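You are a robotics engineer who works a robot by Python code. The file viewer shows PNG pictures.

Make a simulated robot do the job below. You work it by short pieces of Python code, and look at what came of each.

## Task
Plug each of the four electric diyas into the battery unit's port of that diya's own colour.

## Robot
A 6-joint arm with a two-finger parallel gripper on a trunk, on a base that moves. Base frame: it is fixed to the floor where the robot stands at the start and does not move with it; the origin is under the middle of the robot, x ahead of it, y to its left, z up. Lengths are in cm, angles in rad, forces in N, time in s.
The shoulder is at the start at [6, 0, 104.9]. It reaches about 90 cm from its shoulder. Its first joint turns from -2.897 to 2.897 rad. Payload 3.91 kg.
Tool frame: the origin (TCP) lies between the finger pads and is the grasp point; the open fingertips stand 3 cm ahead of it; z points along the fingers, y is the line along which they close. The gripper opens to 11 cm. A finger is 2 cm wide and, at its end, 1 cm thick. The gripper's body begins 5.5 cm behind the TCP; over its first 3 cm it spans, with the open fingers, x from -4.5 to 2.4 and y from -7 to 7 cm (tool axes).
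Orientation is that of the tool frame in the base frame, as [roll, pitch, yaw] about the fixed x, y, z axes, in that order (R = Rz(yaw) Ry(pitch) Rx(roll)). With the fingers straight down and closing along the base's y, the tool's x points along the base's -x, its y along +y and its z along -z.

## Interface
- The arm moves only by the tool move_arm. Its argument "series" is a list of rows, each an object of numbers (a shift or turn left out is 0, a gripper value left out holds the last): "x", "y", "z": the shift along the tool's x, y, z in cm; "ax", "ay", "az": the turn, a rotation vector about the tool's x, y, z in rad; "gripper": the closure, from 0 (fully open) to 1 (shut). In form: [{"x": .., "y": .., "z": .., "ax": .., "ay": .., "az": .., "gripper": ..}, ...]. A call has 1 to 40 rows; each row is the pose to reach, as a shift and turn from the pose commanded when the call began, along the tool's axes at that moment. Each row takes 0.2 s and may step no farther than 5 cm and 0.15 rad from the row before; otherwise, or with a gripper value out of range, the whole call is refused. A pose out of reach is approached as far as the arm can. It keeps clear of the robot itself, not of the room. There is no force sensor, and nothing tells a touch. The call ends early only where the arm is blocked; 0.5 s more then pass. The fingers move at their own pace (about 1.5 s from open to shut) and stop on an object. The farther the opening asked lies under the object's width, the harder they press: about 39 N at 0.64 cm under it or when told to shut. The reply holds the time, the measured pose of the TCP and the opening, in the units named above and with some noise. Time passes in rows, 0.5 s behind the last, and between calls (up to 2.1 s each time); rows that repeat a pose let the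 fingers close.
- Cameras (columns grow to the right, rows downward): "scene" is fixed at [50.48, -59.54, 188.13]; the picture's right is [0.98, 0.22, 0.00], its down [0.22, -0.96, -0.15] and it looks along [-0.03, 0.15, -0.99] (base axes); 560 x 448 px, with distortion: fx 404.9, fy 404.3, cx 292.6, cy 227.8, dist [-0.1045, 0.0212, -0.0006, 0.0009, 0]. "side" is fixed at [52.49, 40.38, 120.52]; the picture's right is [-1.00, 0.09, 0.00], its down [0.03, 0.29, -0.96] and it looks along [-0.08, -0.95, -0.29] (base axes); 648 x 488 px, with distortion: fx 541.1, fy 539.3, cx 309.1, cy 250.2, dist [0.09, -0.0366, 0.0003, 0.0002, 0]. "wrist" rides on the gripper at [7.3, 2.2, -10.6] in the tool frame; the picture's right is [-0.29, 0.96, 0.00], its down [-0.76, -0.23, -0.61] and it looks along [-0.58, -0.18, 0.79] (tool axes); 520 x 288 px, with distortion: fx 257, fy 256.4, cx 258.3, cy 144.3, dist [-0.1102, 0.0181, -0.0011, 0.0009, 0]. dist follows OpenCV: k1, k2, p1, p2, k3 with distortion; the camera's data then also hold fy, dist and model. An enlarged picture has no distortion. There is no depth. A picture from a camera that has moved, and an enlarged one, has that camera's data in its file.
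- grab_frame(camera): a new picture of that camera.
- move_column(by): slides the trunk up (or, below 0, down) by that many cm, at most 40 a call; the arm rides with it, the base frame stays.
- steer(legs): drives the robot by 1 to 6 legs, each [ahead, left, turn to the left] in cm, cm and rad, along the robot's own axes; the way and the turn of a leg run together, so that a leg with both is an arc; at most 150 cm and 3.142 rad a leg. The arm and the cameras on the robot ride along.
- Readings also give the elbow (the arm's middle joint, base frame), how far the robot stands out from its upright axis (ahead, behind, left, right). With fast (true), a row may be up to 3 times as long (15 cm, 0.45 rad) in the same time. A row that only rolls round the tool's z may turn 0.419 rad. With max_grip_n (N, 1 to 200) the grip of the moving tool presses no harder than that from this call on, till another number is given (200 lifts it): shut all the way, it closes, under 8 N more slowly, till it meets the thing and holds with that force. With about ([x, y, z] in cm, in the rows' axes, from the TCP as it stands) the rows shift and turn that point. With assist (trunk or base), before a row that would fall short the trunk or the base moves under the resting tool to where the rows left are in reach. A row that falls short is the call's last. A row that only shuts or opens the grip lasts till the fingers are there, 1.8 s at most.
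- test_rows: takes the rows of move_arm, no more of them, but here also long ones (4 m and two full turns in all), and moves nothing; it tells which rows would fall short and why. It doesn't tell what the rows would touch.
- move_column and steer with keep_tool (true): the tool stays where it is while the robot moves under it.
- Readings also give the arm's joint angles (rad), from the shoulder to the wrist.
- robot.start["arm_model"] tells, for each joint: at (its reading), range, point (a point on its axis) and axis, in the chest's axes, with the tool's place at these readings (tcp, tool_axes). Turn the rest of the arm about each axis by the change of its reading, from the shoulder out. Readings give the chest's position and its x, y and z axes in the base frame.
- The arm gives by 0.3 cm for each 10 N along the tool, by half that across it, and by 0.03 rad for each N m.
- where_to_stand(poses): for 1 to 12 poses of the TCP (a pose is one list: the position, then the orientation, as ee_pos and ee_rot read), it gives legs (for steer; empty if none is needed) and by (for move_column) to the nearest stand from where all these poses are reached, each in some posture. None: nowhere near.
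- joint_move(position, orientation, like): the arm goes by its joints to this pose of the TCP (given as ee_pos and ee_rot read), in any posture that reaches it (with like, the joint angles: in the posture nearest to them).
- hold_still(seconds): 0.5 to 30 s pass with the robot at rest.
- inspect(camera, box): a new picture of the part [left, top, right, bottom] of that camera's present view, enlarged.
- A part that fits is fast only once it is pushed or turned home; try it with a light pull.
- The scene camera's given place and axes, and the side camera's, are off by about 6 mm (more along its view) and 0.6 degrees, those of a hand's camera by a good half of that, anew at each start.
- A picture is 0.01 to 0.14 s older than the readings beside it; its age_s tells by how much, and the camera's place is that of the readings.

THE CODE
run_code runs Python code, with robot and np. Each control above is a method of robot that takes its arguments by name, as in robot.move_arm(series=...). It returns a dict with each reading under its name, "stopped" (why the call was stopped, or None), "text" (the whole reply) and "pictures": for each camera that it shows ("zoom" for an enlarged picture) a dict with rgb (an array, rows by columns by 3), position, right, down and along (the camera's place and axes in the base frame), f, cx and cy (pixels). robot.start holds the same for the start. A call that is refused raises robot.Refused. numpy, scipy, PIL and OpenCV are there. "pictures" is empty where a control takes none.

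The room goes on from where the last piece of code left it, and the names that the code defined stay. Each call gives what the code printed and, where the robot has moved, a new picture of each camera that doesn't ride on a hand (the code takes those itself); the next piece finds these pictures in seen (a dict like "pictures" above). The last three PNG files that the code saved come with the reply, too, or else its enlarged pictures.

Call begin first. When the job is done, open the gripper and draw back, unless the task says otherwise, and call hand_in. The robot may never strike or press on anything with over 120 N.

Request:
begin()

```text
The code runs in /workdir/runs/start0.
time: 0.0
ee_pos: [4.96, -40.71, 107.94]
ee_rot: [3.14, 0.002, 3.141]
width: 11.01
joint angles: [1.595, 0.333, 0.0, 1.506, 0.0, 1.302, -1.595]
elbow: [5.54, -9.15, 140.14]
trunk travel left (down, up): [-48.9, 10.1]
robot x, y, heading: [0.14, 0.34, 0.003]
stands out: [29.6, 29.6, 29.6, 47.7]
chest position: [0.05, -0.0, 104.91]
chest axes: [[1.0, 0.0, 0.0003], [0.0, 1.0, 0.0004], [-0.0003, -0.0004, 1.0]]
at 0 s; pictures: scene, side
```

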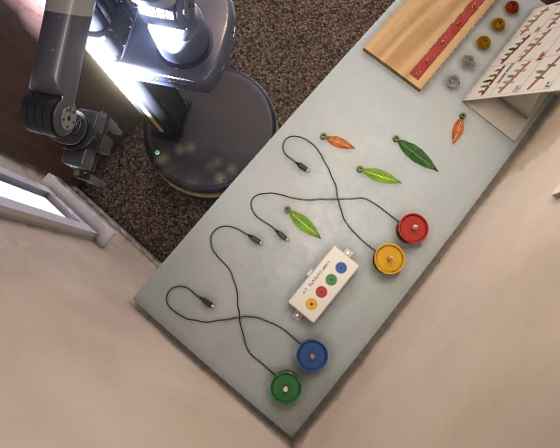

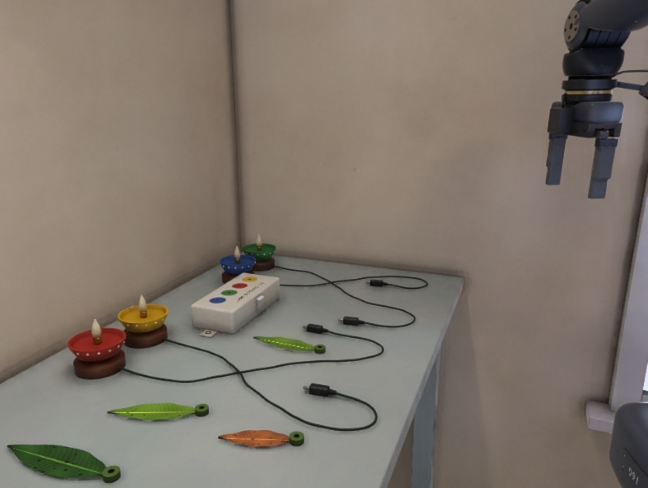

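```python
from PIL import Image
import cv2
print(robot.start.keys())
print(robot.start['arm_model'])
for k,v in robot.start['pictures'].items(): print(k,{a:b for a,b in v.items() if a!='rgb'})
def sv(p,n): Image.fromarray(p['rgb']).save(n+'.png')
z=robot.inspect(camera='scene',box=[150,190,370,410]); print(z['text']); sv(z['pictures']['zoom'],'a')
z=robot.inspect(camera='scene',box=[235,115,445,325]); sv(z['pictures']['zoom'],'b')
z=robot.inspect(camera='side',box=[180,230,440,440]); sv(z['pictures']['zoom'],'c')
```

```text
dict_keys(['stopped', 'text', 'time', 'ee_pos', 'ee_rot', 'width', 'joint angles', 'elbow', 'trunk travel left (down, up)', 'robot x, y, heading', 'stands out', 'chest position', 'chest axes', 'pictures', 'arm_model'])
{'at': [1.59488, 0.33266, 0.0, 1.50639, 0.0, 1.30254, -1.59488], 'range': [[-2.86234, 2.86234], [-1.46608, 2.05949], [0.0, 0.0], [0.03491, 2.6529], [-2.86234, 2.86234], [-2.00713, 2.00713], [-3.00197, 3.00197]], 'point': [[6.03, 0.03, -16.55], [6.03, 0.04, 0.01], [5.95, -3.52, 10.34], [5.83, -8.99, 35.4], [5.59, -18.57, 29.66], [5.06, -40.59, 23.62], [5.06, -40.6, 16.62]], 'axis': [[-0.0003, -0.0004, -1.0], [0.9997, -0.0241, -0.0003], [0.0, 0.0, 0.0], [0.9997, -0.0241, -0.0003], [-0.0233, -0.9641, -0.2646], [0.9997, -0.0241, -0.0004], [-0.0004, -0.0004, -1.0]], 'slides': [False, False, False, False, False, False, False], 'tcp': [5.05, -40.6, 3.12], 'tool_axes': [[-1.0, 0.0, 0.0004], [0.0, 1.0, -0.0004], [-0.0004, -0.0004, -1.0]]}
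scene {'position': array([ 50.48, -59.54, 188.13]), 'right': array([0.9754, 0.2204, 0.    ]), 'down': array([ 0.2177, -0.9638, -0.1539]), 'along': array([-0.0339,  0.1501, -0.9881]), 'f': 404.9, 'cx': 292.6, 'cy': 227.8, 'fy': 404.3, 'dist': array([-0.1045,  0.0212, -0.0006,  0.0009,  0.    ]), 'model': 'radial', 'age_s': 0.1}
wrist {'position': array([ -2.41, -38.4 , 118.44]), 'right': array([ 2.895e-01,  9.572e-01, -2.000e-04]), 'down': array([ 0.7588, -0.2294,  0.6096]), 'along': array([ 0.5834, -0.1766, -0.7928]), 'f': 257.0, 'cx': 258.3, 'cy': 144.3, 'fy': 256.4, 'dist': array([-0.1102,  0.0181, -0.0011,  0.0009,  0.    ]), 'model': 'radial', 'age_s': 0.018}
side {'position': array([ 52.49,  40.38, 120.52]), 'right': array([-0.9962,  0.0873,  0.    ]), 'down': array([ 0.0252,  0.2874, -0.9575]), 'along': array([-0.0836, -0.9538, -0.2885]), 'f': 541.1, 'cx': 309.1, 'cy': 250.2, 'fy': 539.3, 'dist': array([ 0.09  , -0.0366,  0.0003,  0.0002,  0.    ]), 'model': 'radial', 'age_s': 0.088}
1.96 times; it has an f, cx and cy of its own
at 0 s; pictures: a.png, b.png, c.png
```

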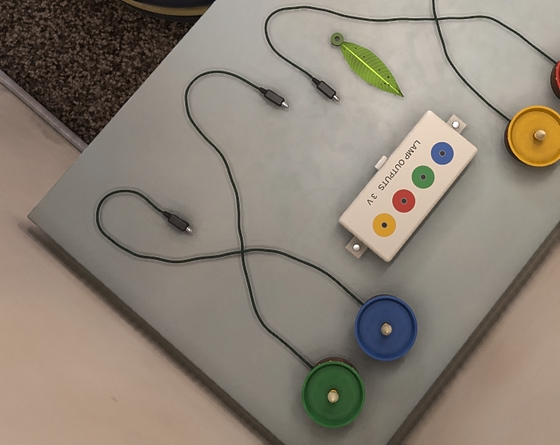

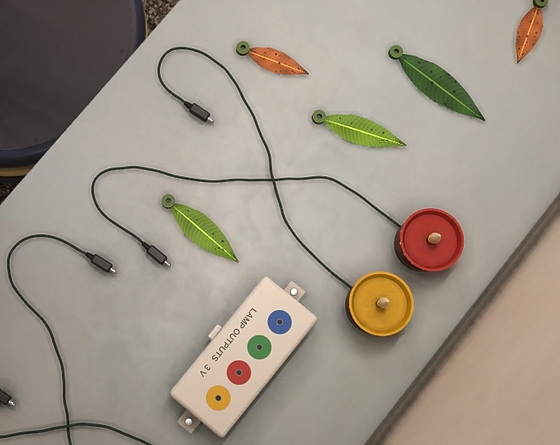

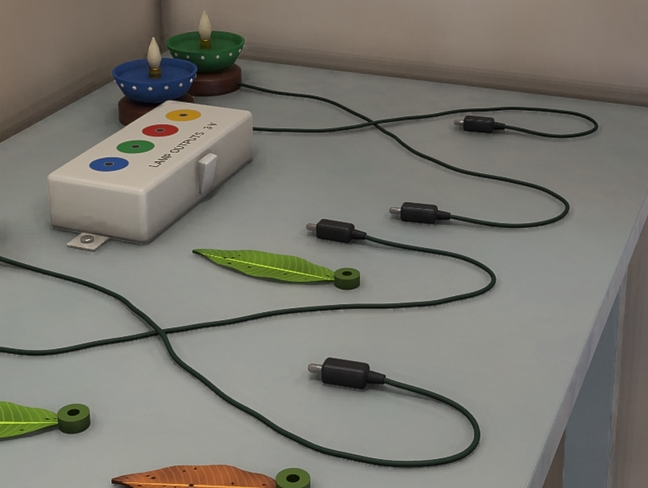

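```python
def zoom(cam,box,n):
    z=robot.inspect(camera=cam,box=box); p=z['pictures']['zoom']; sv(p,n); return p
Z={}
Z['s1']=zoom('scene',[300,165,380,229],'a')
Z['s2']=zoom('scene',[190,280,280,352],'b')
Z['s3']=zoom('scene',[275,240,385,328],'c')
print({a:b for a,b in Z['s3'].items() if a!='rgb'}, Z['s3']['rgb'].shape)
```

```text
{'position': array([ 50.48, -59.54, 188.13]), 'right': array([0.9754, 0.2204, 0.    ]), 'down': array([ 0.2177, -0.9638, -0.1539]), 'along': array([-0.0339,  0.1501, -0.9881]), 'f': 2018.1, 'cx': 91.1, 'cy': -60.8, 'age_s': 0.1} (445, 560, 3)
at 0 s; pictures: a.png, b.png, c.png
```

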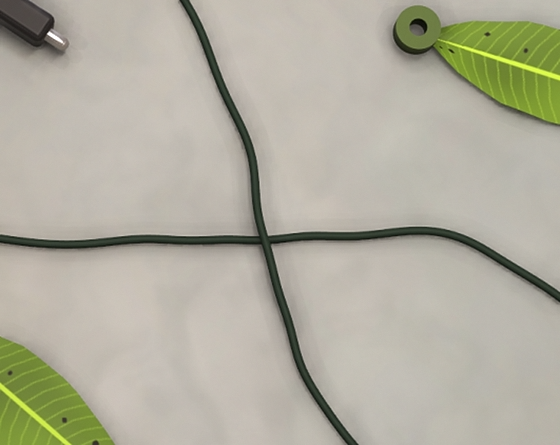

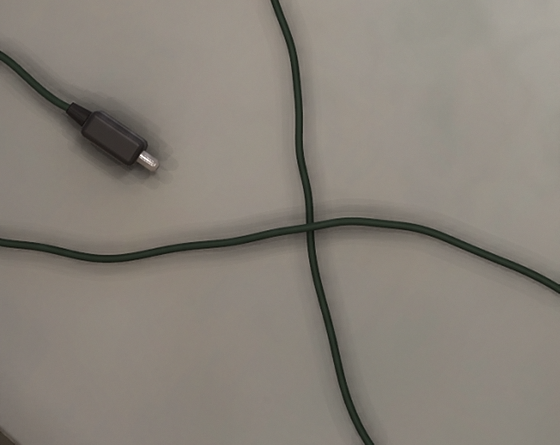

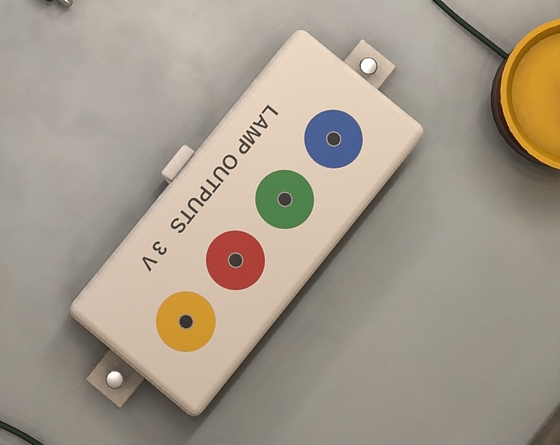

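```python
Z['d1']=zoom('side',[183,260,291,341],'a')
Z['d2']=zoom('side',[290,265,398,346],'b')
Z['d3']=zoom('side',[285,360,393,441],'c')
```

```text
at 0 s; pictures: a.png, b.png, c.png
```

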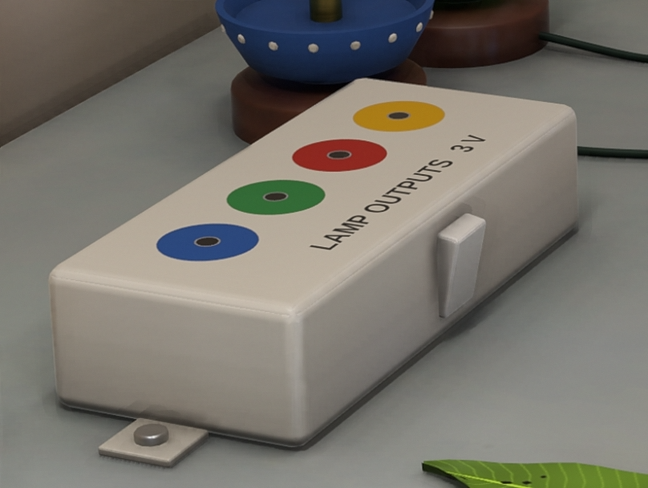

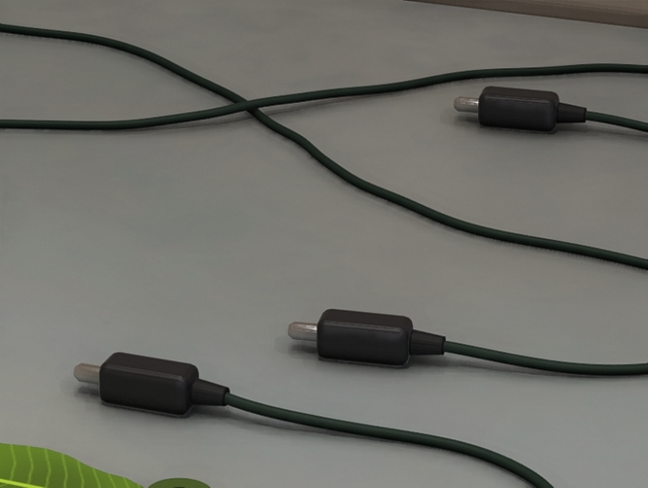

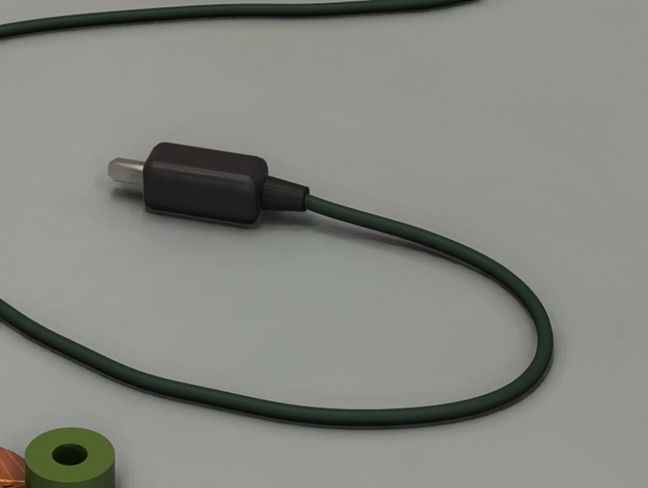

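```python
from scipy.spatial.transform import Rotation as Rot
np.set_printoptions(precision=3,suppress=True,linewidth=150)
def ray(p,uv):
    u,v=uv
    fy=p.get('fy',p['f'])
    if 'dist' in p and p['dist'] is not None:
        K=np.array([[p['f'],0,p['cx']],[0,fy,p['cy']],[0,0,1]])
        x,y=cv2.undistortPointsIter(np.array([[[u,v]]],float),K,np.array(p['dist'],float),None,None,(3,50,1e-9))[0,0]
    else: x,y=(u-p['cx'])/p['f'],(v-p['cy'])/fy
    d=x*np.array(p['right'])+y*np.array(p['down'])+np.array(p['along'])
    return np.array(p['position'],float),d/np.linalg.norm(d)
def proj(p,X):
    X=np.atleast_2d(X)-p['position']
    c=np.stack([X@p['right'],X@p['down'],X@p['along']],1)
    fy=p.get('fy',p['f'])
    K=np.array([[p['f'],0,p['cx']],[0,fy,p['cy']],[0,0,1]])
    return cv2.projectPoints(c,np.zeros(3),np.zeros(3),K,np.array(p.get('dist',np.zeros(5)),float))[0][:,0]
def tri(*obs):
    A=np.zeros((3,3));b=np.zeros(3);rs=[ray(p,uv) for p,uv in obs]
    for o,d in rs:
        M=np.eye(3)-np.outer(d,d);A+=M;b+=M@o
    X=np.linalg.solve(A,b)
    return X,np.array([np.linalg.norm(np.cross(X-o,d)) for o,d in rs])
def onz(p,uv,z):
    o,d=ray(p,uv);return o+d*(z-o[2])/d[2]
ports={}
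for n,a,b in [('blue',(333.5,138.5),(207.5,241.5)),('green',(285,199),(275.5,197)),('red',(235.5,260),(339.5,155)),('yellow',(186,322),(399,115.5)),('screw',(369,65),(151,431))]:
    X,e=tri((Z['s3'],a),(Z['d1'],b));print(n,X,e);ports[n]=X
print(tri((Z['s1'],(66,46)),(Z['d3'],(109,169))))
print(tri((Z['s2'],(157,166)),(Z['d2'],(455,104))), tri((Z['s2'],(70,108)),(Z['d2'],(586,115))))
Z['s4']=zoom('scene',[230,210,310,274],'a')
Z['s5']=zoom('scene',[270,125,350,189],'b')
w=robot.grab_frame(camera='wrist')['pictures']['wrist'];sv(w,'c')
```

```text
blue [ 61.126 -51.101  83.94 ] [0.232 0.232]
green [ 59.316 -54.669  83.914] [0.246 0.246]
red [ 57.481 -58.242  83.904] [0.255 0.255]
yellow [ 55.664 -61.833  83.897] [0.273 0.273]
screw [ 62.599 -46.508  79.978] [0.236 0.236]
(array([ 47.623, -26.684,  80.136]), array([0.176, 0.176]))
(array([ 30.942, -68.372,  79.999]), array([0.29, 0.29])) (array([ 26.555, -66.778,  80.009]), array([0.332, 0.332]))
at 0 s; pictures: a.png, b.png, c.png
```

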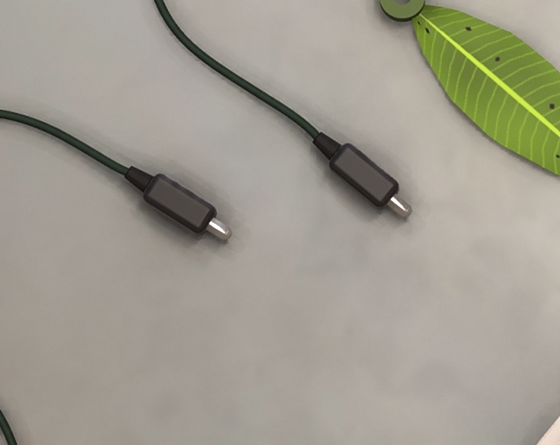

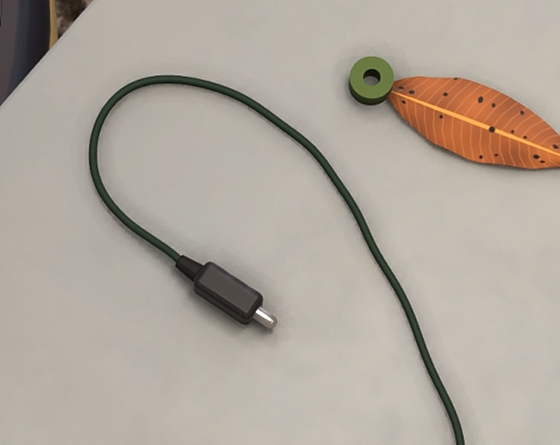

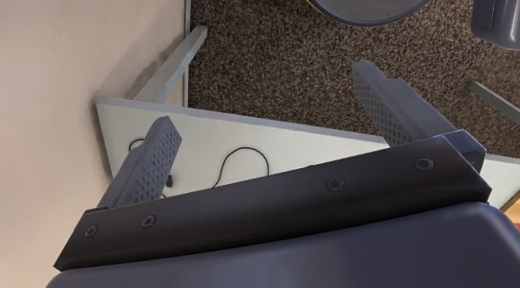

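```python
U=ports['blue']-ports['yellow'];U[2]=0;U/=np.linalg.norm(U);V=np.array([U[1],-U[0],0]);K3=np.array([0,0,1.])
print(U,V)
def uvz(X): X=np.array(X);return np.array([X@U,X@V,X[2]])
def xyz(u,v,z): return u*U+v*V+z*K3
for n in ports: print(n,uvz(ports[n]))
def topmap(name,z=79.5,ur=(-60,35),vr=(38,105),s=11):
    p=robot.inspect(camera='scene',box=[120,90,480,440])['pictures']['zoom']
    ps=[p]+[robot.inspect(camera='scene',box=b)['pictures']['zoom'] for b in ([130,250,350,430],[220,110,440,290],[200,190,420,370])]
    us=np.arange(ur[1],ur[0],-1/s);vs=np.arange(vr[1],vr[0],-1/s)
    UU,VV=np.meshgrid(us,vs)
    X=UU.reshape(-1,1)*U+VV.reshape(-1,1)*V+z*K3
    im=np.zeros(UU.shape+(3,),np.uint8)
    for p in ps:
        Y=X-p['position'];d=Y@p['along']
        mx=(Y@p['right']/d*p['f']+p['cx']).reshape(UU.shape).astype(np.float32);my=(Y@p['down']/d*p['f']+p['cy']).reshape(UU.shape).astype(np.float32)
        r=cv2.remap(p['rgb'],mx,my,cv2.INTER_LINEAR);h,w=p['rgb'].shape[:2]
        m=(mx>1)&(my>1)&(mx<w-2)&(my<h-2);im[m]=r[m]
    raw=im.copy()
    for u in range(-60,40,10):
        x=int((ur[1]-u)*s);cv2.line(im,(x,0),(x,12),(255,255,0),1);cv2.putText(im,str(u),(x+2,24),0,.45,(255,255,0),1)
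        for v in range(40,110,10): cv2.drawMarker(im,(x,int((vr[1]-v)*s)),(0,255,255),0,6,1)
    for v in range(40,110,10):
        y=int((vr[1]-v)*s);cv2.putText(im,str(v),(2,y),0,.45,(255,255,0),1)
    Image.fromarray(im).save(name+'.png');return raw
map0=topmap('a')
plugs={}
plugs['yellow']=(tri((Z['s5'],(274,324)),(Z['d3'],(109,169)))[0],tri((Z['s5'],(181,262)),(Z['d3'],(307,199)))[0])
plugs['red']=(tri((Z['s4'],(408,214)),(Z['d2'],(75,372)))[0],tri((Z['s4'],(318,138)),(Z['d2'],(227,396)))[0])
plugs['green']=(tri((Z['s4'],(229,236)),(Z['d2'],(289,330)))[0],tri((Z['s4'],(129,172)),(Z['d2'],(444,346)))[0])
plugs['blue']=(tri((Z['s2'],(157,166)),(Z['d2'],(455,104)))[0], tri((Z['s2'],(70,108)),(Z['d2'],(586,115)))[0])
for n,(a,b) in plugs.items(): print(n,a,b,uvz(a),uvz(b),np.linalg.norm(a-b),np.degrees(np.arctan2((a-b)@U,(a-b)@V)))
```

```text
[0.454 0.891 0.   ] [ 0.891 -0.454  0.   ]
blue [-17.817  77.654  83.94 ]
green [-21.818  77.66   83.914]
red [-25.835  77.645  83.904]
yellow [-29.859  77.654  83.897]
screw [-13.056  76.884  79.978]
yellow [ 47.615 -26.688  80.133] [ 43.3   -24.97   80.144] [-2.188 54.541 80.133] [-2.614 49.916 80.144] 4.644722105278556 5.254587222747827
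red [ 46.229 -46.834  80.044] [ 42.074 -44.69   80.099] [-20.772  62.443  80.044] [-20.745  57.768  80.099] 4.675408840531815 -0.3298282235815853
green [ 39.61  -49.191  80.06 ] [ 35.203 -47.598  80.068] [-25.873  57.613  80.06 ] [-26.453  52.963  80.068] 4.6862618444649735 7.106059035246338
blue [ 30.942 -68.372  79.999] [ 26.555 -66.778  80.009] [-46.9    58.588  79.999] [-47.47   53.955  80.009] 4.667785001750629 7.014677589228025
at 0 s; pictures: a.png
```

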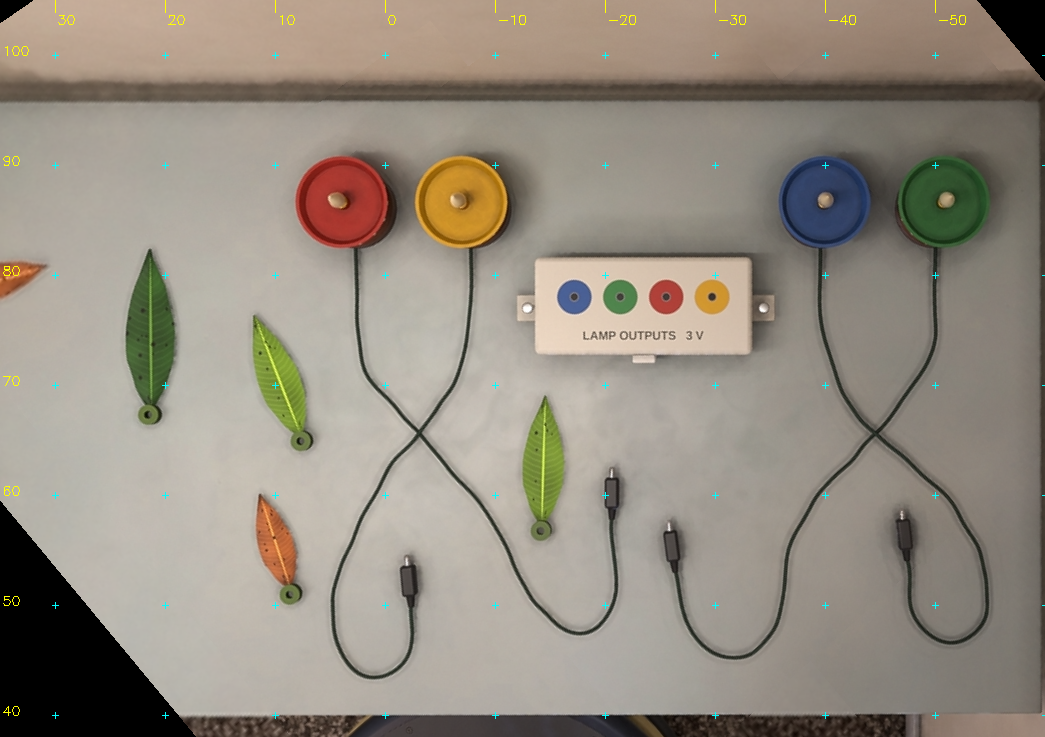

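```python
from scipy.optimize import least_squares
AM=robot.start['arm_model'];q0=np.array(AM['at']);RG=np.array(AM['range'])
def fk(q,chest=np.array([0.05,0,104.91]),Rc=np.eye(3),pts=False):
    R=np.eye(3);t=np.zeros(3);P=[]
    for i in range(7):
        p=np.array(AM['point'][i]);P.append(chest+Rc@(R@p+t))
        if i==2: continue
        a=np.array(AM['axis'][i]);a/=np.linalg.norm(a)
        Ri=Rot.from_rotvec(a*(q[i]-q0[i])).as_matrix()
        t=R@(p-Ri@p)+t;R=R@Ri
    pos=chest+Rc@(R@np.array(AM['tcp'])+t);Rt=Rc@R@np.array(AM['tool_axes']).T
    return (pos,Rt,np.array(P)) if pts else (pos,Rt)
idx=[0,1,3,4,5,6]
def ik(pos,R,seed,**kw):
    def full(x): q=np.zeros(7);q[idx]=x;return q
    def f(x):
        p,Rt=fk(full(x),**kw);return np.r_[p-pos,20*Rot.from_matrix(Rt.T@R).as_rotvec()]
    s=least_squares(f,np.array(seed)[idx],method='lm');return full(s.x),np.linalg.norm(s.fun)
def mkR(x,z): x=x/np.linalg.norm(x);z=z/np.linalg.norm(z);return np.stack([x,np.cross(z,x),z],1)
def Rpick(d,th=np.pi/4):
    d=np.array([d[0],d[1],0]);d/=np.linalg.norm(d)
    return mkR(d*np.cos(th)+K3*np.sin(th),d*np.sin(th)-K3*np.cos(th))
def Rins(d,th=np.pi/4):
    d=np.array([d[0],d[1],0]);d/=np.linalg.norm(d)
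    return mkR(-d*np.cos(th)-K3*np.sin(th),d*np.sin(th)-K3*np.cos(th))
def wrap(a): return (a+np.pi)%(2*np.pi)-np.pi
for bu,bv,dz in [(0,0,0),(0,0,-15),(0,0,10),(-20,0,0),(-20,0,-15)]:
  ch=xyz(bu,bv,104.91+dz);print('base',bu,bv,dz)
  for n,(a,b) in plugs.items():
    R=Rpick(a-b);c=(a+b)/2
    out=[]
    for s5 in (0.,):
        q,e=ik(c-2.7*R[:,2],R,[0.6,0.5,0,2.,s5,-.4,3.],chest=ch);out.append((wrap(q),round(e,2)))
    R=Rins(V);q,e=ik(ports[n]+1.5*K3-2.7*R[:,2],R,[0.6,0.9,0,1.2,0,.3,0],chest=ch)
    print(' ',n,out,wrap(q),round(e,2))
```

```text
base 0 0 0
  yellow [(array([ 0.686,  0.898,  0.   ,  2.016, -0.406, -0.572, -3.015]), np.float64(0.0))] [ 0.999  1.321  0.     0.623  0.686  0.598 -0.986] 0.0
  red [(array([ 1.019,  1.022,  0.   ,  1.555, -1.221, -0.4  , -2.351]), np.float64(0.0))] [ 0.944  1.259  0.     0.756  0.72   0.511 -1.   ] 0.0
  green [(array([ 1.215,  1.033,  0.   ,  1.525, -1.586, -0.57 , -2.248]), np.float64(0.0))] [ 0.885  1.211  0.     0.86   0.743  0.435 -0.996] 0.0
  blue [(array([ 1.454,  1.35 ,  0.   ,  0.745, -2.193, -0.891, -1.673]), np.float64(0.0))] [ 0.824  1.172  0.     0.944  0.754  0.366 -0.974] 0.0
base 0 0 -15
  yellow [(array([ 0.686,  0.422,  0.   ,  2.029, -1.257, -0.227, -2.112]), np.float64(0.0))] [ 0.999  1.128  0.     0.546  0.508  0.823 -0.753] 0.0
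  red [(array([ 1.019,  0.687,  0.   ,  1.566, -2.   , -0.414, -1.51 ]), np.float64(0.0))] [ 0.944  1.055  0.     0.687  0.501  0.737 -0.732] 0.0
  green [(array([ 1.215,  0.703,  0.   ,  1.537, -2.037, -0.649, -1.703]), np.float64(0.0))] [ 0.885  0.998  0.     0.796  0.481  0.664 -0.691] 0.0
  blue [(array([1.454, 1.104, 0.   , 0.762, 0.825, 1.037, 1.686]), np.float64(0.0))] [ 0.824  0.952  0.     0.883  0.448  0.601 -0.632] 0.0
base 0 0 10
  yellow [(array([ 0.686,  1.221,  0.   ,  1.889, -0.317, -0.755, -3.127]), np.float64(0.0))] [ 0.999  1.519  0.     0.526  0.795  0.523 -1.114] 0.0
  red [(array([ 1.019,  1.276,  0.   ,  1.445, -0.945, -0.468, -2.654]), np.float64(0.0))] [ 0.944  1.456  0.     0.671  0.877  0.433 -1.175] 0.0
  green [(array([ 1.215,  1.284,  0.   ,  1.416, -1.369, -0.584, -2.507]), np.float64(0.0))] [ 0.885  1.409  0.     0.781  0.959  0.356 -1.229] 0.0
  blue [(array([ 1.454,  1.573,  0.   ,  0.598, -2.14 , -0.849, -1.755]), np.float64(0.0))] [ 0.823  1.372  0.     0.869  1.045  0.287 -1.281] 0.0
base -20 0 0
  yellow [(array([ 0.059,  0.909,  0.   ,  1.952,  0.46 , -0.525,  2.967]), np.float64(0.0))] [ 0.693  1.12   0.     1.06   0.701  0.245 -0.844] 0.0
  red [(array([ 0.56 ,  0.951,  0.   ,  1.782, -0.16 , -0.38 , -3.051]), np.float64(0.0))] [ 0.623  1.103  0.     1.097  0.593  0.194 -0.692] 0.0
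  green [(array([ 0.786,  0.926,  0.   ,  1.884, -0.676, -0.502, -2.849]), np.float64(0.0))] [ 0.553  1.093  0.     1.119  0.382  0.157 -0.435] 0.0
  blue [(array([ 1.216,  1.053,  0.   ,  1.472, -1.637, -0.572, -2.187]), np.float64(0.0))] [ 0.481  1.089  0.     1.128  0.056  0.14  -0.063] 0.0
base -20 0 -15
  yellow [(array([ 0.059,  0.461,  0.   ,  1.964,  1.384, -0.228,  1.994]), np.float64(0.0))] [ 0.693  0.888  0.     1.003  0.332  0.501 -0.451] 0.0
  red [(array([0.56 , 0.561, 0.   , 1.794, 1.531, 0.059, 1.552]), np.float64(0.0))] [ 0.624  0.868  0.     1.04   0.243  0.466 -0.326] 0.0
  green [(array([ 0.786,  0.503,  0.   ,  1.897, -1.59 , -0.306, -1.871]), np.float64(0.0))] [ 0.553  0.855  0.     1.063  0.136  0.444 -0.181] 0.0
  blue [(array([ 1.216,  0.732,  0.   ,  1.484, -2.064, -0.66 , -1.669]), np.float64(0.0))] [ 0.481  0.85   0.     1.071  0.019  0.435 -0.024] 0.0
at 0 s; pictures: none, as the robot has not moved
```

```python
S0=robot.start['pictures']
def onu(p,uv,u):
    o,d=ray(p,uv);return o+d*(u-o@U)/(d@U)
for px in [(464,277),(612,405),(647,185),(587,405),(237,230),(232,10)]:
    print(px,uvz(onu(S0['side'],px,-60)))
print(tri((S0['side'],(587,405)),(S0['scene'],(105,238))), uvz(tri((S0['side'],(587,405)),(S0['scene'],(105,238)))[0]))
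Z['g1']=zoom('side',[480,0,648,210],'a')
Z['g2']=zoom('scene',[0,70,180,260],'b')
```

```text
(464, 277) [-60.     39.364  79.527]
(612, 405) [-60.      7.672  55.073]
(647, 185) [-60.      8.416 102.136]
(587, 405) [-60.     12.148  53.903]
(237, 230) [-60.     97.037  84.832]
(232, 10) [-60.     95.777 136.974]
(array([-15.082, -56.853,  55.367]), array([0.162, 0.162])) [-57.509  12.345  55.367]
at 0 s; pictures: a.png, b.png
```

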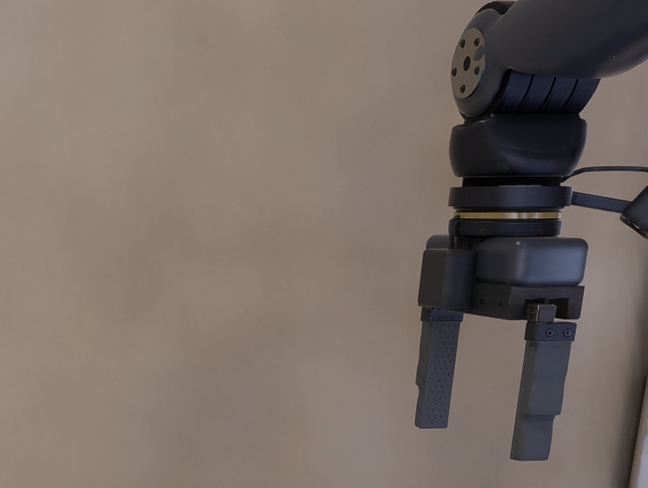

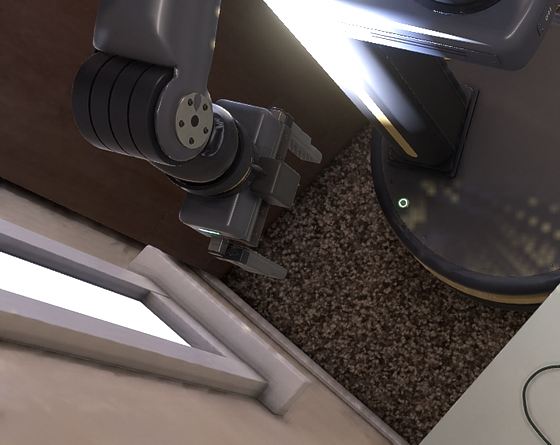

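```python
from scipy.spatial.transform import Slerp
ST=dict(robot.start)
def upd(r):
    global ST
    for k in ('ee_pos','ee_rot','width','joint angles','chest position','chest axes','time','robot x, y, heading','trunk travel left (down, up)'):
        if k in r: ST[k]=r[k]
    if r.get('stopped'): print('STOPPED:',r['stopped'])
    return r
def pose(): return np.array(ST['ee_pos'],float),Rot.from_euler('xyz',ST['ee_rot']).as_matrix()
def tip(): p,R=pose();return p+3*R[:,2]
def status():
    p,R=pose();print('t',ST['time'],'tcp',p,'tip uvz',uvz(tip()),'w',ST['width'],'q',np.array(ST['joint angles']),'chest',ST['chest position'])
def interp(p0,R0,way,step=3.,astep=0.12):
    out=[]
    for p1,R1 in way:
        rv=Rot.from_matrix(R0.T@R1).as_rotvec()
        n=max(1,int(np.ceil(max(np.linalg.norm(p1-p0)/step,np.linalg.norm(rv)/astep))))
        for i in range(1,n+1): out.append((p0+(p1-p0)*i/n,R0@Rot.from_rotvec(rv*i/n).as_matrix()))
        p0,R0=p1,R1
    return out
def torows(p0,R0,path,g=None):
    rows=[]
    for p,R in path:
        d=R0.T@(p-p0);a=Rot.from_matrix(R0.T@R).as_rotvec()
        r=dict(x=float(d[0]),y=float(d[1]),z=float(d[2]),ax=float(a[0]),ay=float(a[1]),az=float(a[2]))
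        if g is not None:r['gripper']=g
        rows.append(r)
    return rows
def sim(way,step=3.,astep=0.12,q=None,start=None,chest=None,every=3):
    p0,R0=start or pose();q=np.array(ST['joint angles']) if q is None else q
    ch=np.array(ST['chest position']) if chest is None else chest;Rc=np.array(ST['chest axes']).T
    path=interp(p0,R0,way,step,astep);mx=0
    for i,(p,R) in enumerate(path):
        q1,e=ik(p,R,q,chest=ch,Rc=Rc);mx=max(mx,abs(q1-q).max());q=q1
        bad=((q<RG[:,0]+.03)|(q>RG[:,1]-.03))[idx].any() or e>.05
        if i%every==0 or bad or i==len(path)-1: print(i,q,'wrist',uvz(fk(q,ch,Rc,True)[2][5]),'BAD' if bad else '')
    print('max joint step',mx);return q
CMD=None
def go(way,step=3.,astep=0.12,g=None,**kw):
    global CMD
    p0,R0=CMD if CMD is not None else pose()
    path=interp(p0,R0,way,step,astep)
    while path:
        n=min(40,len(path))
        while n>1 and max(np.linalg.norm(Rot.from_matrix(p0R.T@R).as_rotvec()) for p0R in [R0] for _,R in path[:n])>2.9: n-=1
        seg,path=path[:n],path[n:]
        r=upd(robot.move_arm(series=torows(p0,R0,seg,g),**kw))
        if r.get('stopped'):
            CMD=None;print(r['text']);return r
        p0,R0=seg[-1];CMD=(p0,R0)
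    p,R=pose();print('err',uvz(p-p0),Rot.from_matrix(R@R0.T).as_rotvec())
    return r
def attip(t,R): return (np.array(t)-3*R[:,2],R)
p0,R0=pose()
Rd1=mkR(xyz(1,0,0),-K3);Rd2=mkR(V,-K3)
print(uvz(R0[:,0]))
way=[(xyz(-30,32,108),mkR(xyz(-1,0,0),-K3)),(xyz(-30,36,108),mkR(xyz(-.5,1,0),-K3)),attip(xyz(-32,54,100),Rpick(V))]
sim(way)
way=[(xyz(-30,32,108),Rd1),(xyz(-30,36,108),Rd2),attip(xyz(-32,54,100),Rpick(V))]
sim(way)
```

```text
[-0.453 -0.891 -0.002]
0 [ 1.575  0.338  0.     1.502  0.002  1.303 -1.685] wrist [-33.67   23.78  128.446] 
3 [ 1.502  0.344  0.     1.493  0.001  1.306 -1.942] wrist [-32.446  26.525 128.464] 
6 [ 1.43   0.356  0.     1.477  0.001  1.309 -2.2  ] wrist [-31.219  29.265 128.482] 
9 [ 1.36   0.373  0.     1.454  0.     1.315 -2.46 ] wrist [-29.992  31.999 128.5  ] 
12 [ 1.338  0.393  0.     1.427  0.     1.321 -2.771] wrist [-29.99   33.197 128.5  ] 
14 [ 1.324  0.406  0.     1.409  0.     1.326 -2.978] wrist [-29.99   33.995 128.5  ] BAD
15 [ 1.317  0.413  0.     1.4    0.     1.329 -3.082] wrist [-29.99   34.394 128.5  ] BAD
16 [ 1.311  0.42   0.     1.39   0.     1.331 -3.186] wrist [-29.99   34.794 128.5  ] BAD
17 [ 1.304  0.427  0.     1.381  0.     1.334 -3.29 ] wrist [-29.99   35.193 128.5  ] BAD
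18 [ 1.297  0.434  0.     1.371  0.     1.337 -3.394] wrist [-29.99   35.592 128.5  ] BAD
19 [ 1.291  0.441  0.     1.361  0.     1.339 -3.498] wrist [-29.99   35.991 128.5  ] BAD
20 [ 1.288  0.445  0.     1.381  0.06   1.234 -3.568] wrist [-29.829  35.992 127.664] BAD
21 [ 1.288  0.455  0.     1.401  0.13   1.13  -3.651] wrist [-29.781  35.992 126.628] BAD
22 [ 1.288  0.469  0.     1.42   0.213  1.027 -3.751] wrist [-29.851  36.018 125.396] BAD
23 [ 1.29   0.49   0.     1.436  0.314  0.931 -3.872] wrist [-30.04   36.094 123.976] BAD
24 [ 1.292  0.518  0.     1.447  0.436  0.844 -4.017] wrist [-30.35   36.245 122.375] BAD
25 [ 1.294  0.553  0.     1.453  0.584  0.773 -4.191] wrist [-30.78   36.495 120.604] BAD
26 [ 1.297  0.595  0.     1.452  0.755  0.723 -4.39 ] wrist [-31.327  36.865 118.678] BAD
27 [ 1.298  0.646  0.     1.441  0.942  0.699 -4.608] wrist [-31.988  37.377 116.611] BAD
max joint step 0.21750548580564733
0 [ 1.586  0.338  0.     1.502  0.002  1.303 -1.472] wrist [-33.851  23.369 128.443] 
3 [ 1.545  0.34   0.     1.499  0.002  1.304 -1.092] wrist [-33.171  24.883 128.453] 
6 [ 1.505  0.344  0.     1.494  0.002  1.304 -0.711] wrist [-32.49   26.4   128.463] 
9 [ 1.465  0.349  0.     1.486  0.001  1.306 -0.331] wrist [-31.809  27.92  128.473] 
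12 [1.425 0.357 0.    1.476 0.001 1.309 0.049] wrist [-31.129  29.444 128.483] 
15 [1.386 0.366 0.    1.463 0.    1.312 0.429] wrist [-30.451  30.97  128.493] 
18 [1.355 0.378 0.    1.448 0.    1.316 0.799] wrist [-30.     32.273 128.5  ] 
21 [1.34  0.392 0.    1.429 0.    1.321 1.151] wrist [-29.998  33.129 128.5  ] 
24 [1.325 0.406 0.    1.409 0.    1.326 1.502] wrist [-29.996  33.986 128.5  ] 
27 [1.31  0.421 0.    1.389 0.    1.332 1.854] wrist [-29.994  34.844 128.5  ] 
30 [1.296 0.436 0.    1.368 0.    1.337 2.205] wrist [-29.992  35.702 128.5  ] 
33 [1.3   0.472 0.    1.387 0.182 1.136 2.248] wrist [-30.562  35.964 126.304] 
36 [1.305 0.555 0.    1.43  0.558 0.839 1.995] wrist [-31.418  36.427 121.153] 
38 [1.298 0.646 0.    1.441 0.942 0.699 1.675] wrist [-31.988  37.377 116.611] 
max joint step 0.20762232910499623
at 0 s; pictures: none, as the robot has not moved
```

```python
go(way,step=4,astep=0.13);status()
def wr(n=None):
    r=robot.grab_frame(camera='wrist');p=r['pictures']['wrist']
    if n: sv(p,n)
    return p
W={}
W[0]=wr('a');print(robot.grab_frame(camera='wrist')['text'])
```

```text
err [-0.14  -0.031  0.209] [-0.     0.001 -0.002]
t 8.8 tcp [ 31.63 -52.16 102.33] tip uvz [-32.144  53.968 100.208] w 11.01 q [1.297 0.639 0.    1.44  0.934 0.702 1.688] chest [0.09, -0.03, 104.91]
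taken
at 9 s; pictures: scene, side, a.png
```

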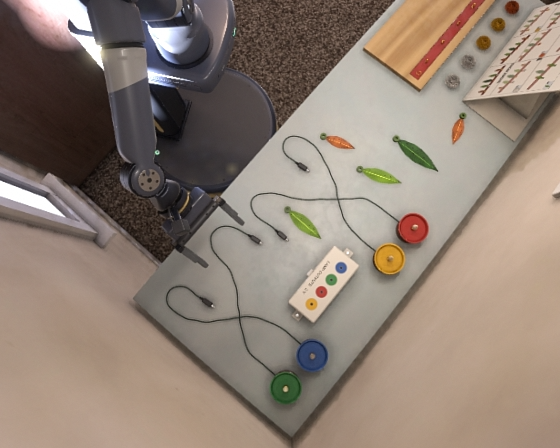

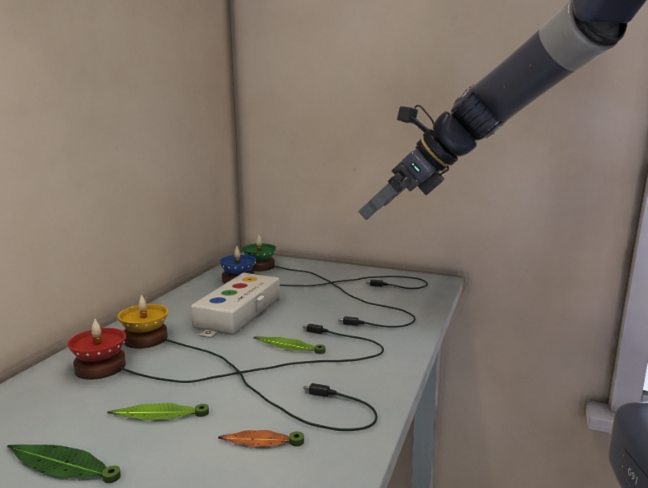

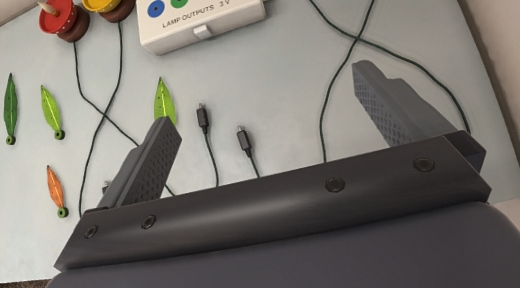

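```python
r=upd(robot.move_column(by=-15,keep_tool=True));CMD=None;status()
def zat(cam,X,n=None,half=None):
    base=S0[cam] if cam!='wrist' else wr()
    h,w=base['rgb'].shape[:2];c=proj(base,X)[0]
    hw=half or w/12;hh=hw*h/w
    cx=min(max(c[0],hw),w-hw);cy=min(max(c[1],hh),h-hh)
    p=robot.inspect(camera=cam,box=[int(round(x)) for x in (cx-hw,cy-hh,cx+hw,cy+hh)])['pictures']['zoom']
    p['pose']=pose();p['w']=ST['width']
    if n: sv(p,n)
    return p
def grip(g,n=1,**kw):
    return upd(robot.move_arm(series=[dict(gripper=g)]*n,**kw))
grip(0.7);status()
C={}
C['sc0']=zat('scene',tip(),'a');C['sd0']=zat('side',tip(),'b');C['w0']=zat('wrist',tip(),'c',half=80)
def corners(p):
    P,R=p['pose'];w=p['w']
    for sx in(1,-1):
        for sy in(1,-1): print((sx,sy),proj(p,P+R@np.array([sx*1,sy*w/2,3]))[0],proj(p,P+R@np.array([sx*1,sy*(w/2+1),3]))[0])
for k in ('sc0','sd0','w0'): print(k);corners(C[k])
```

```text
t 11.7 tcp [ 31.72 -52.09 102.46] tip uvz [-32.037  54.016 100.338] w 11.01 q [1.297 0.48  0.    1.199 0.674 0.983 2.073] chest [0.06, -0.14, 89.83]
t 13.1 tcp [ 31.65 -52.11 102.34] tip uvz [-32.084  53.965 100.22 ] w 3.33 q [1.297 0.48  0.    1.201 0.674 0.984 2.072] chest [0.06, -0.14, 89.84]
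sc0
(1, 1) [265.005 264.586] [247.052 285.462]
(1, -1) [324.444 195.468] [342.191 174.831]
(-1, 1) [243.332 244.099] [225.66  264.588]
(-1, -1) [301.843 176.26 ] [319.314 156.003]
sd0
(1, 1) [319.412 208.551] [328.417 202.574]
(1, -1) [288.212 229.26 ] [278.461 235.733]
(-1, 1) [362.728 257.694] [371.353 251.269]
(-1, -1) [332.843 279.954] [323.503 286.912]
w0
(1, 1) [333.601  75.085] [388.964  59.498]
(1, -1) [158.549 124.368] [108.604 138.429]
(-1, 1) [358.699 168.621] [410.164 155.274]
(-1, -1) [195.346 210.987] [148.564 223.12 ]
at 13 s; pictures: scene, side, a.png, b.png, c.png
```

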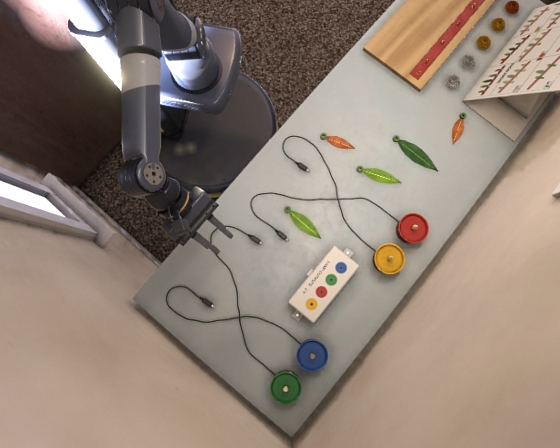

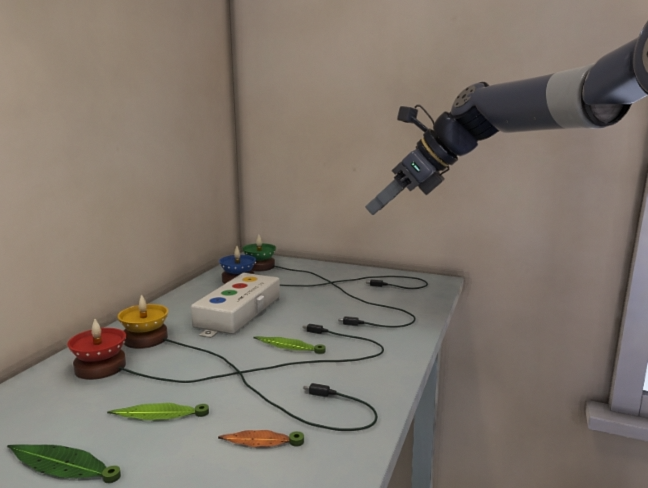

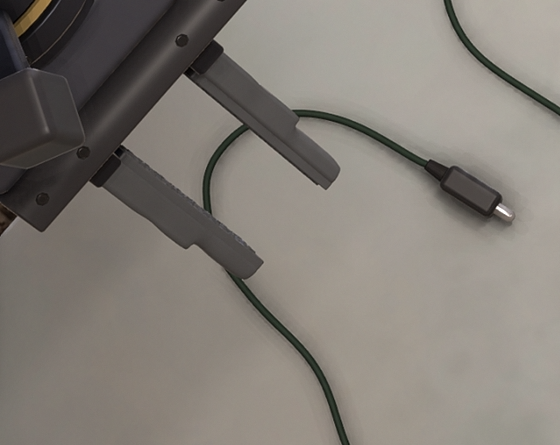

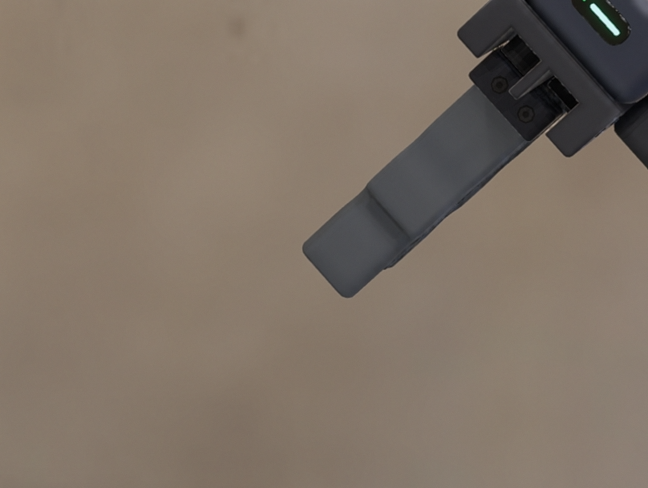

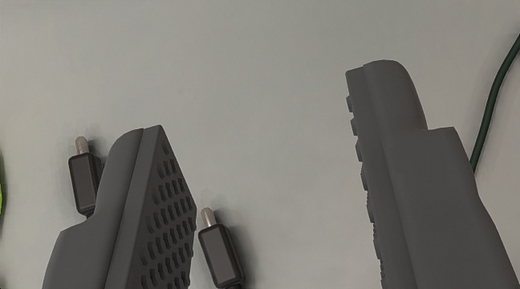

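```python
COL=['blue','green','red','yellow']
def hole(p,guess,rad):
    # centre of the port: fit the outer edge of the coloured disc
    im=p['rgb'].astype(np.float32);hsv=cv2.cvtColor(p['rgb'],cv2.COLOR_RGB2HSV)
    return None
def disc(p,col,guess,rmax=150):
    hsv=cv2.cvtColor(cv2.GaussianBlur(p['rgb'],(3,3),0),cv2.COLOR_RGB2HSV).astype(int);H,S,Vv=hsv[...,0],hsv[...,1],hsv[...,2]
    m={'blue':(H>95)&(H<130)&(S>70),'green':(H>45)&(H<90)&(S>70),'red':((H<8)|(H>170))&(S>120),'yellow':(H>12)&(H<32)&(S>130)}[col]&(Vv>35)
    cs,_=cv2.findContours(m.astype(np.uint8),cv2.RETR_EXTERNAL,cv2.CHAIN_APPROX_NONE)
    cs=[c for c in cs if len(c)>40]
    if not cs: return None
    c=min(cs,key=lambda c:np.linalg.norm(c[:,0].mean(0)-guess))
    e=cv2.fitEllipse(c)
    return c[:,0].astype(float),e
CAL=[]
def calshot(tag):
    hold=upd(robot.hold_still(seconds=0.5))
    base=wr();base['pose']=pose()
    d=dict(tag=tag,base=base,pose=pose(),ports={})
    for c in COL:
        px=proj(base,ports[c])[0]
        if 25<px[0]<495 and 20<px[1]<200:
            p=zat('wrist',ports[c],half=44);d['ports'][c]=p
    d['scene']=zat('scene',tip());d['side']=zat('side',tip())
    CAL.append(d);return d
grip(0.0)
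way=[attip(xyz(-24,70,96),Rpick(V))]
sim(way)
go(way);status();d=calshot('A');sv(d['base'],'a');sv(d['scene'],'b');sv(d['side'],'c');print(d['ports'].keys())
for k in('scene','side'):print(k);corners(d[k])
```

```text
0 [1.248 0.503 0.    1.185 0.655 0.948 2.114] wrist [-30.946  39.66  116.247] 
3 [1.104 0.596 0.    1.101 0.586 0.858 2.253] wrist [-27.469  46.517 114.428] 
6 [0.979 0.72  0.    0.959 0.496 0.809 2.41 ] wrist [-23.992  53.375 112.609] 
max joint step 0.05435685612029029
err [0.19  0.005 0.109] [-0.002  0.002 -0.002]
t 16.3 tcp [ 49.7  -52.01  98.23] tip uvz [-23.819  70.002  96.106] w 10.97 q [0.974 0.716 0.    0.965 0.489 0.803 2.416] chest [0.1, -0.15, 89.84]
dict_keys(['blue', 'green', 'red', 'yellow'])
scene
(1, 1) [203.412 345.646] [186.478 366.146]
(1, -1) [386.231 124.319] [402.633 104.463]
(-1, 1) [175.374 322.719] [158.687 342.846]
(-1, -1) [355.581 105.367] [371.752  85.862]
side
(1, 1) [377.167 178.632] [390.767 171.599]
(1, -1) [210.622 264.75 ] [193.657 273.523]
(-1, 1) [419.2   227.031] [432.447 219.571]
(-1, -1) [256.967 318.403] [240.439 327.712]
at 17 s; pictures: scene, side, a.png, b.png, c.png
```

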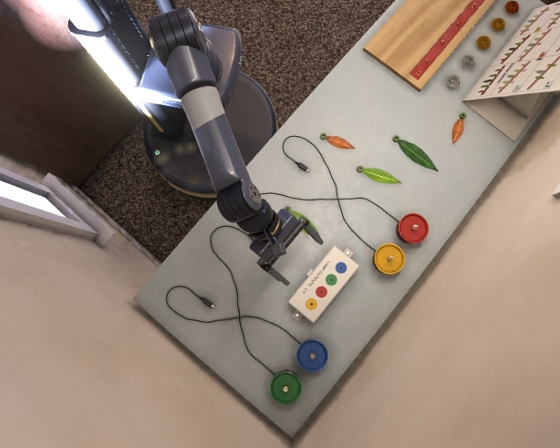

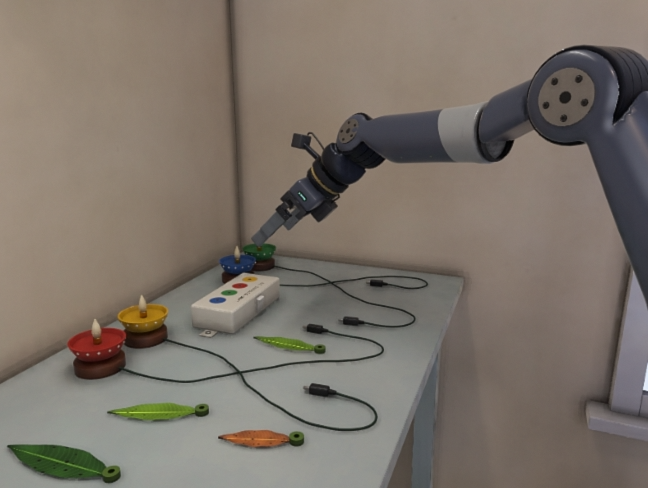

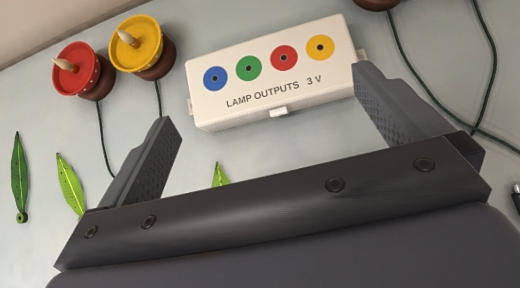

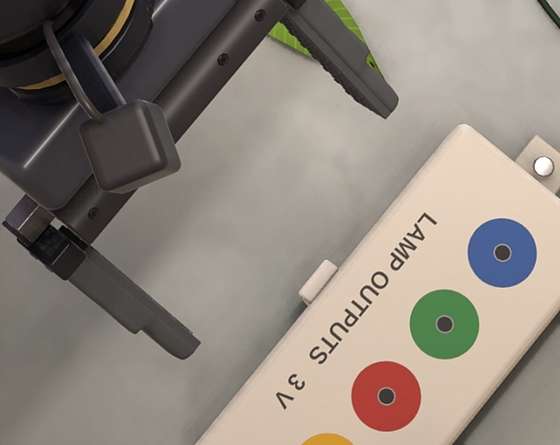

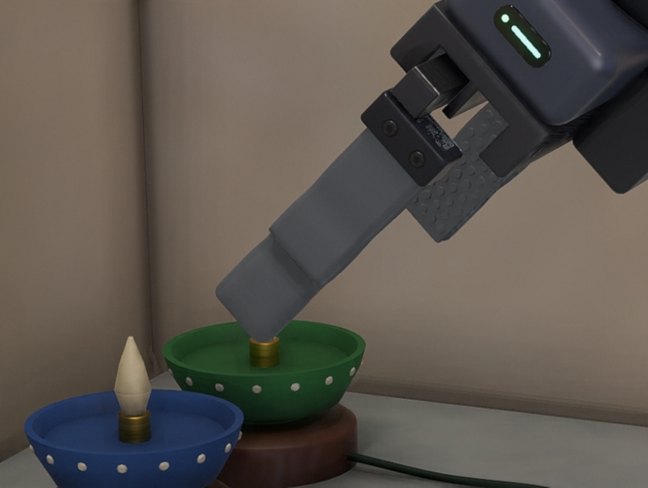

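```python
def Rz(a): return Rot.from_rotvec([0,0,a]).as_matrix()
seq=[('B',[attip(xyz(-10,73,97),Rpick(V))]),('C',[attip(xyz(-38,72,97),Rpick(V))]),('D',[attip(xyz(-24,69,108),Rpick(V))]),
     ('E',[attip(xyz(-21,69,100),Rpick(V)@Rz(-np.pi/2))]),('F',[attip(xyz(-24,72,96),Rins(V,np.radians(25)))]),('G',[attip(xyz(-24,72,90),Rins(V))])]
sim([w for _,ws in seq for w in ws],every=6)
```

```text
0 [0.925 0.688 0.    1.001 0.458 0.771 2.469] wrist [-20.922  53.892 112.885] 
6 [0.817 0.685 0.    0.985 0.361 0.749 2.623] wrist [-15.594  56.174 113.608] 
12 [1.082 0.93  0.    0.563 0.497 1.021 2.406] wrist [-32.392  55.575 113.609] 
18 [1.067 0.82  0.    0.571 0.461 1.104 2.474] wrist [-29.993  53.66  119.894] 
24 [0.978 0.66  0.    0.748 0.407 1.052 2.22 ] wrist [-23.352  52.373 122.893] 
30 [0.957 0.638 0.    0.885 0.423 0.939 1.515] wrist [-22.071  52.373 119.464] 
36 [0.944 0.654 0.    0.943 0.441 0.893 0.817] wrist [-21.596  52.954 116.659] 
42 [0.948 0.81  0.    0.669 0.365 1.16  0.224] wrist [-23.99   57.071 117.164] 
48 [ 0.919  0.982  0.     0.356  0.213  1.397 -0.335] wrist [-24.169  61.41  117.354] 
52 [ 0.962  0.815  0.     0.978  0.545  0.7   -0.795] wrist [-24.002  55.381 106.615] 
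max joint step 0.30280581752654645
at 17 s; pictures: none, as the robot has not moved
```

```python
for tag,ws in seq:
    go(ws,step=4,astep=0.11);d=calshot(tag);status();print(tag,list(d['ports']))
def sheet(ims,n,cols=2):
    ims=[i['rgb'] if isinstance(i,dict) else i for i in ims]
    h=max(i.shape[0] for i in ims);w=max(i.shape[1] for i in ims);rows=(len(ims)+cols-1)//cols
    o=np.zeros((h*rows,w*cols,3),np.uint8)
    for k,i in enumerate(ims): o[k//cols*h:k//cols*h+i.shape[0],k%cols*w:k%cols*w+i.shape[1]]=i
    Image.fromarray(o).save(n+'.png')
sheet([d['base'] for d in CAL[1:]],'a');sv(CAL[-1]['scene'],'b');sv(CAL[-1]['side'],'c')
for k in('scene','side'):print(k);corners(CAL[-1][k])
```

```text
err [-0.068 -0.092  0.179] [-0.005  0.001 -0.003]
t 19.2 tcp [ 58.38 -41.07  99.29] tip uvz [-10.139  72.782  97.172] w 10.97 q [0.716 0.644 0.    1.045 0.267 0.696 2.759] chest [0.12, 0.08, 89.96]
B ['blue', 'green', 'red', 'yellow']
err [-0.074  0.227 -0.061] [-0.002  0.002 -0.002]
t 22.5 tcp [ 45.07 -65.73  99.16] tip uvz [-38.144  72.103  97.04 ] w 10.97 q [1.155 1.101 0.    0.241 0.501 1.185 2.416] chest [-0.01, -0.12, 89.92]
C ['blue', 'green', 'red', 'yellow']
err [-0.042 -0.156  0.209] [-0.003  0.001 -0.002]
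t 24.6 tcp [ 48.6  -51.64 110.37] tip uvz [-23.985  68.858 108.25 ] w 10.97 q [0.99  0.675 0.    0.665 0.398 1.115 2.576] chest [-0.01, -0.08, 89.92]
D ['blue', 'green', 'red', 'yellow']
err [ 0.081  0.05  -0.001] [-0.003  0.001  0.008]
t 28.6 tcp [ 50.14 -49.01 102.1 ] tip uvz [-20.926  69.037  99.979] w 10.97 q [0.937 0.634 0.    0.977 0.44  0.853 0.923] chest [-0.01, -0.07, 89.92]
E ['blue', 'green', 'red', 'yellow']
err [ 0.028  0.096 -0.019] [-0.003  0.002 -0.003]
t 32.5 tcp [ 52.2  -53.5   98.69] tip uvz [-24.016  72.052  95.969] w 10.97 q [ 0.909  1.009  0.     0.307  0.178  1.428 -0.429] chest [0.01, -0.09, 89.92]
F ['blue', 'green', 'red', 'yellow']
err [-0.01   0.059 -0.181] [-0.003 -0.     0.004]
t 34.2 tcp [ 51.46 -53.07  91.92] tip uvz [-23.952  72.056  89.8  ] w 10.97 q [ 0.96   0.82   0.     0.976  0.546  0.698 -0.799] chest [0.0, -0.08, 89.92]
G ['blue', 'green', 'red', 'yellow']
scene
(1, 1) [347.439 107.092] [362.672  88.379]
(1, -1) [177.864 315.416] [162.177 334.688]
(-1, 1) [377.13  125.833] [392.565 106.803]
(-1, -1) [205.265 337.732] [189.362 357.34 ]
side
(1, 1) [261.159 326.741] [244.783 337.69 ]
(1, -1) [422.37  218.965] [435.571 210.14 ]
(-1, 1) [216.065 274.583] [199.274 285.023]
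(-1, -1) [381.376 171.801] [394.913 163.385]
at 34 s; pictures: scene, side, a.png, b.png, c.png
```

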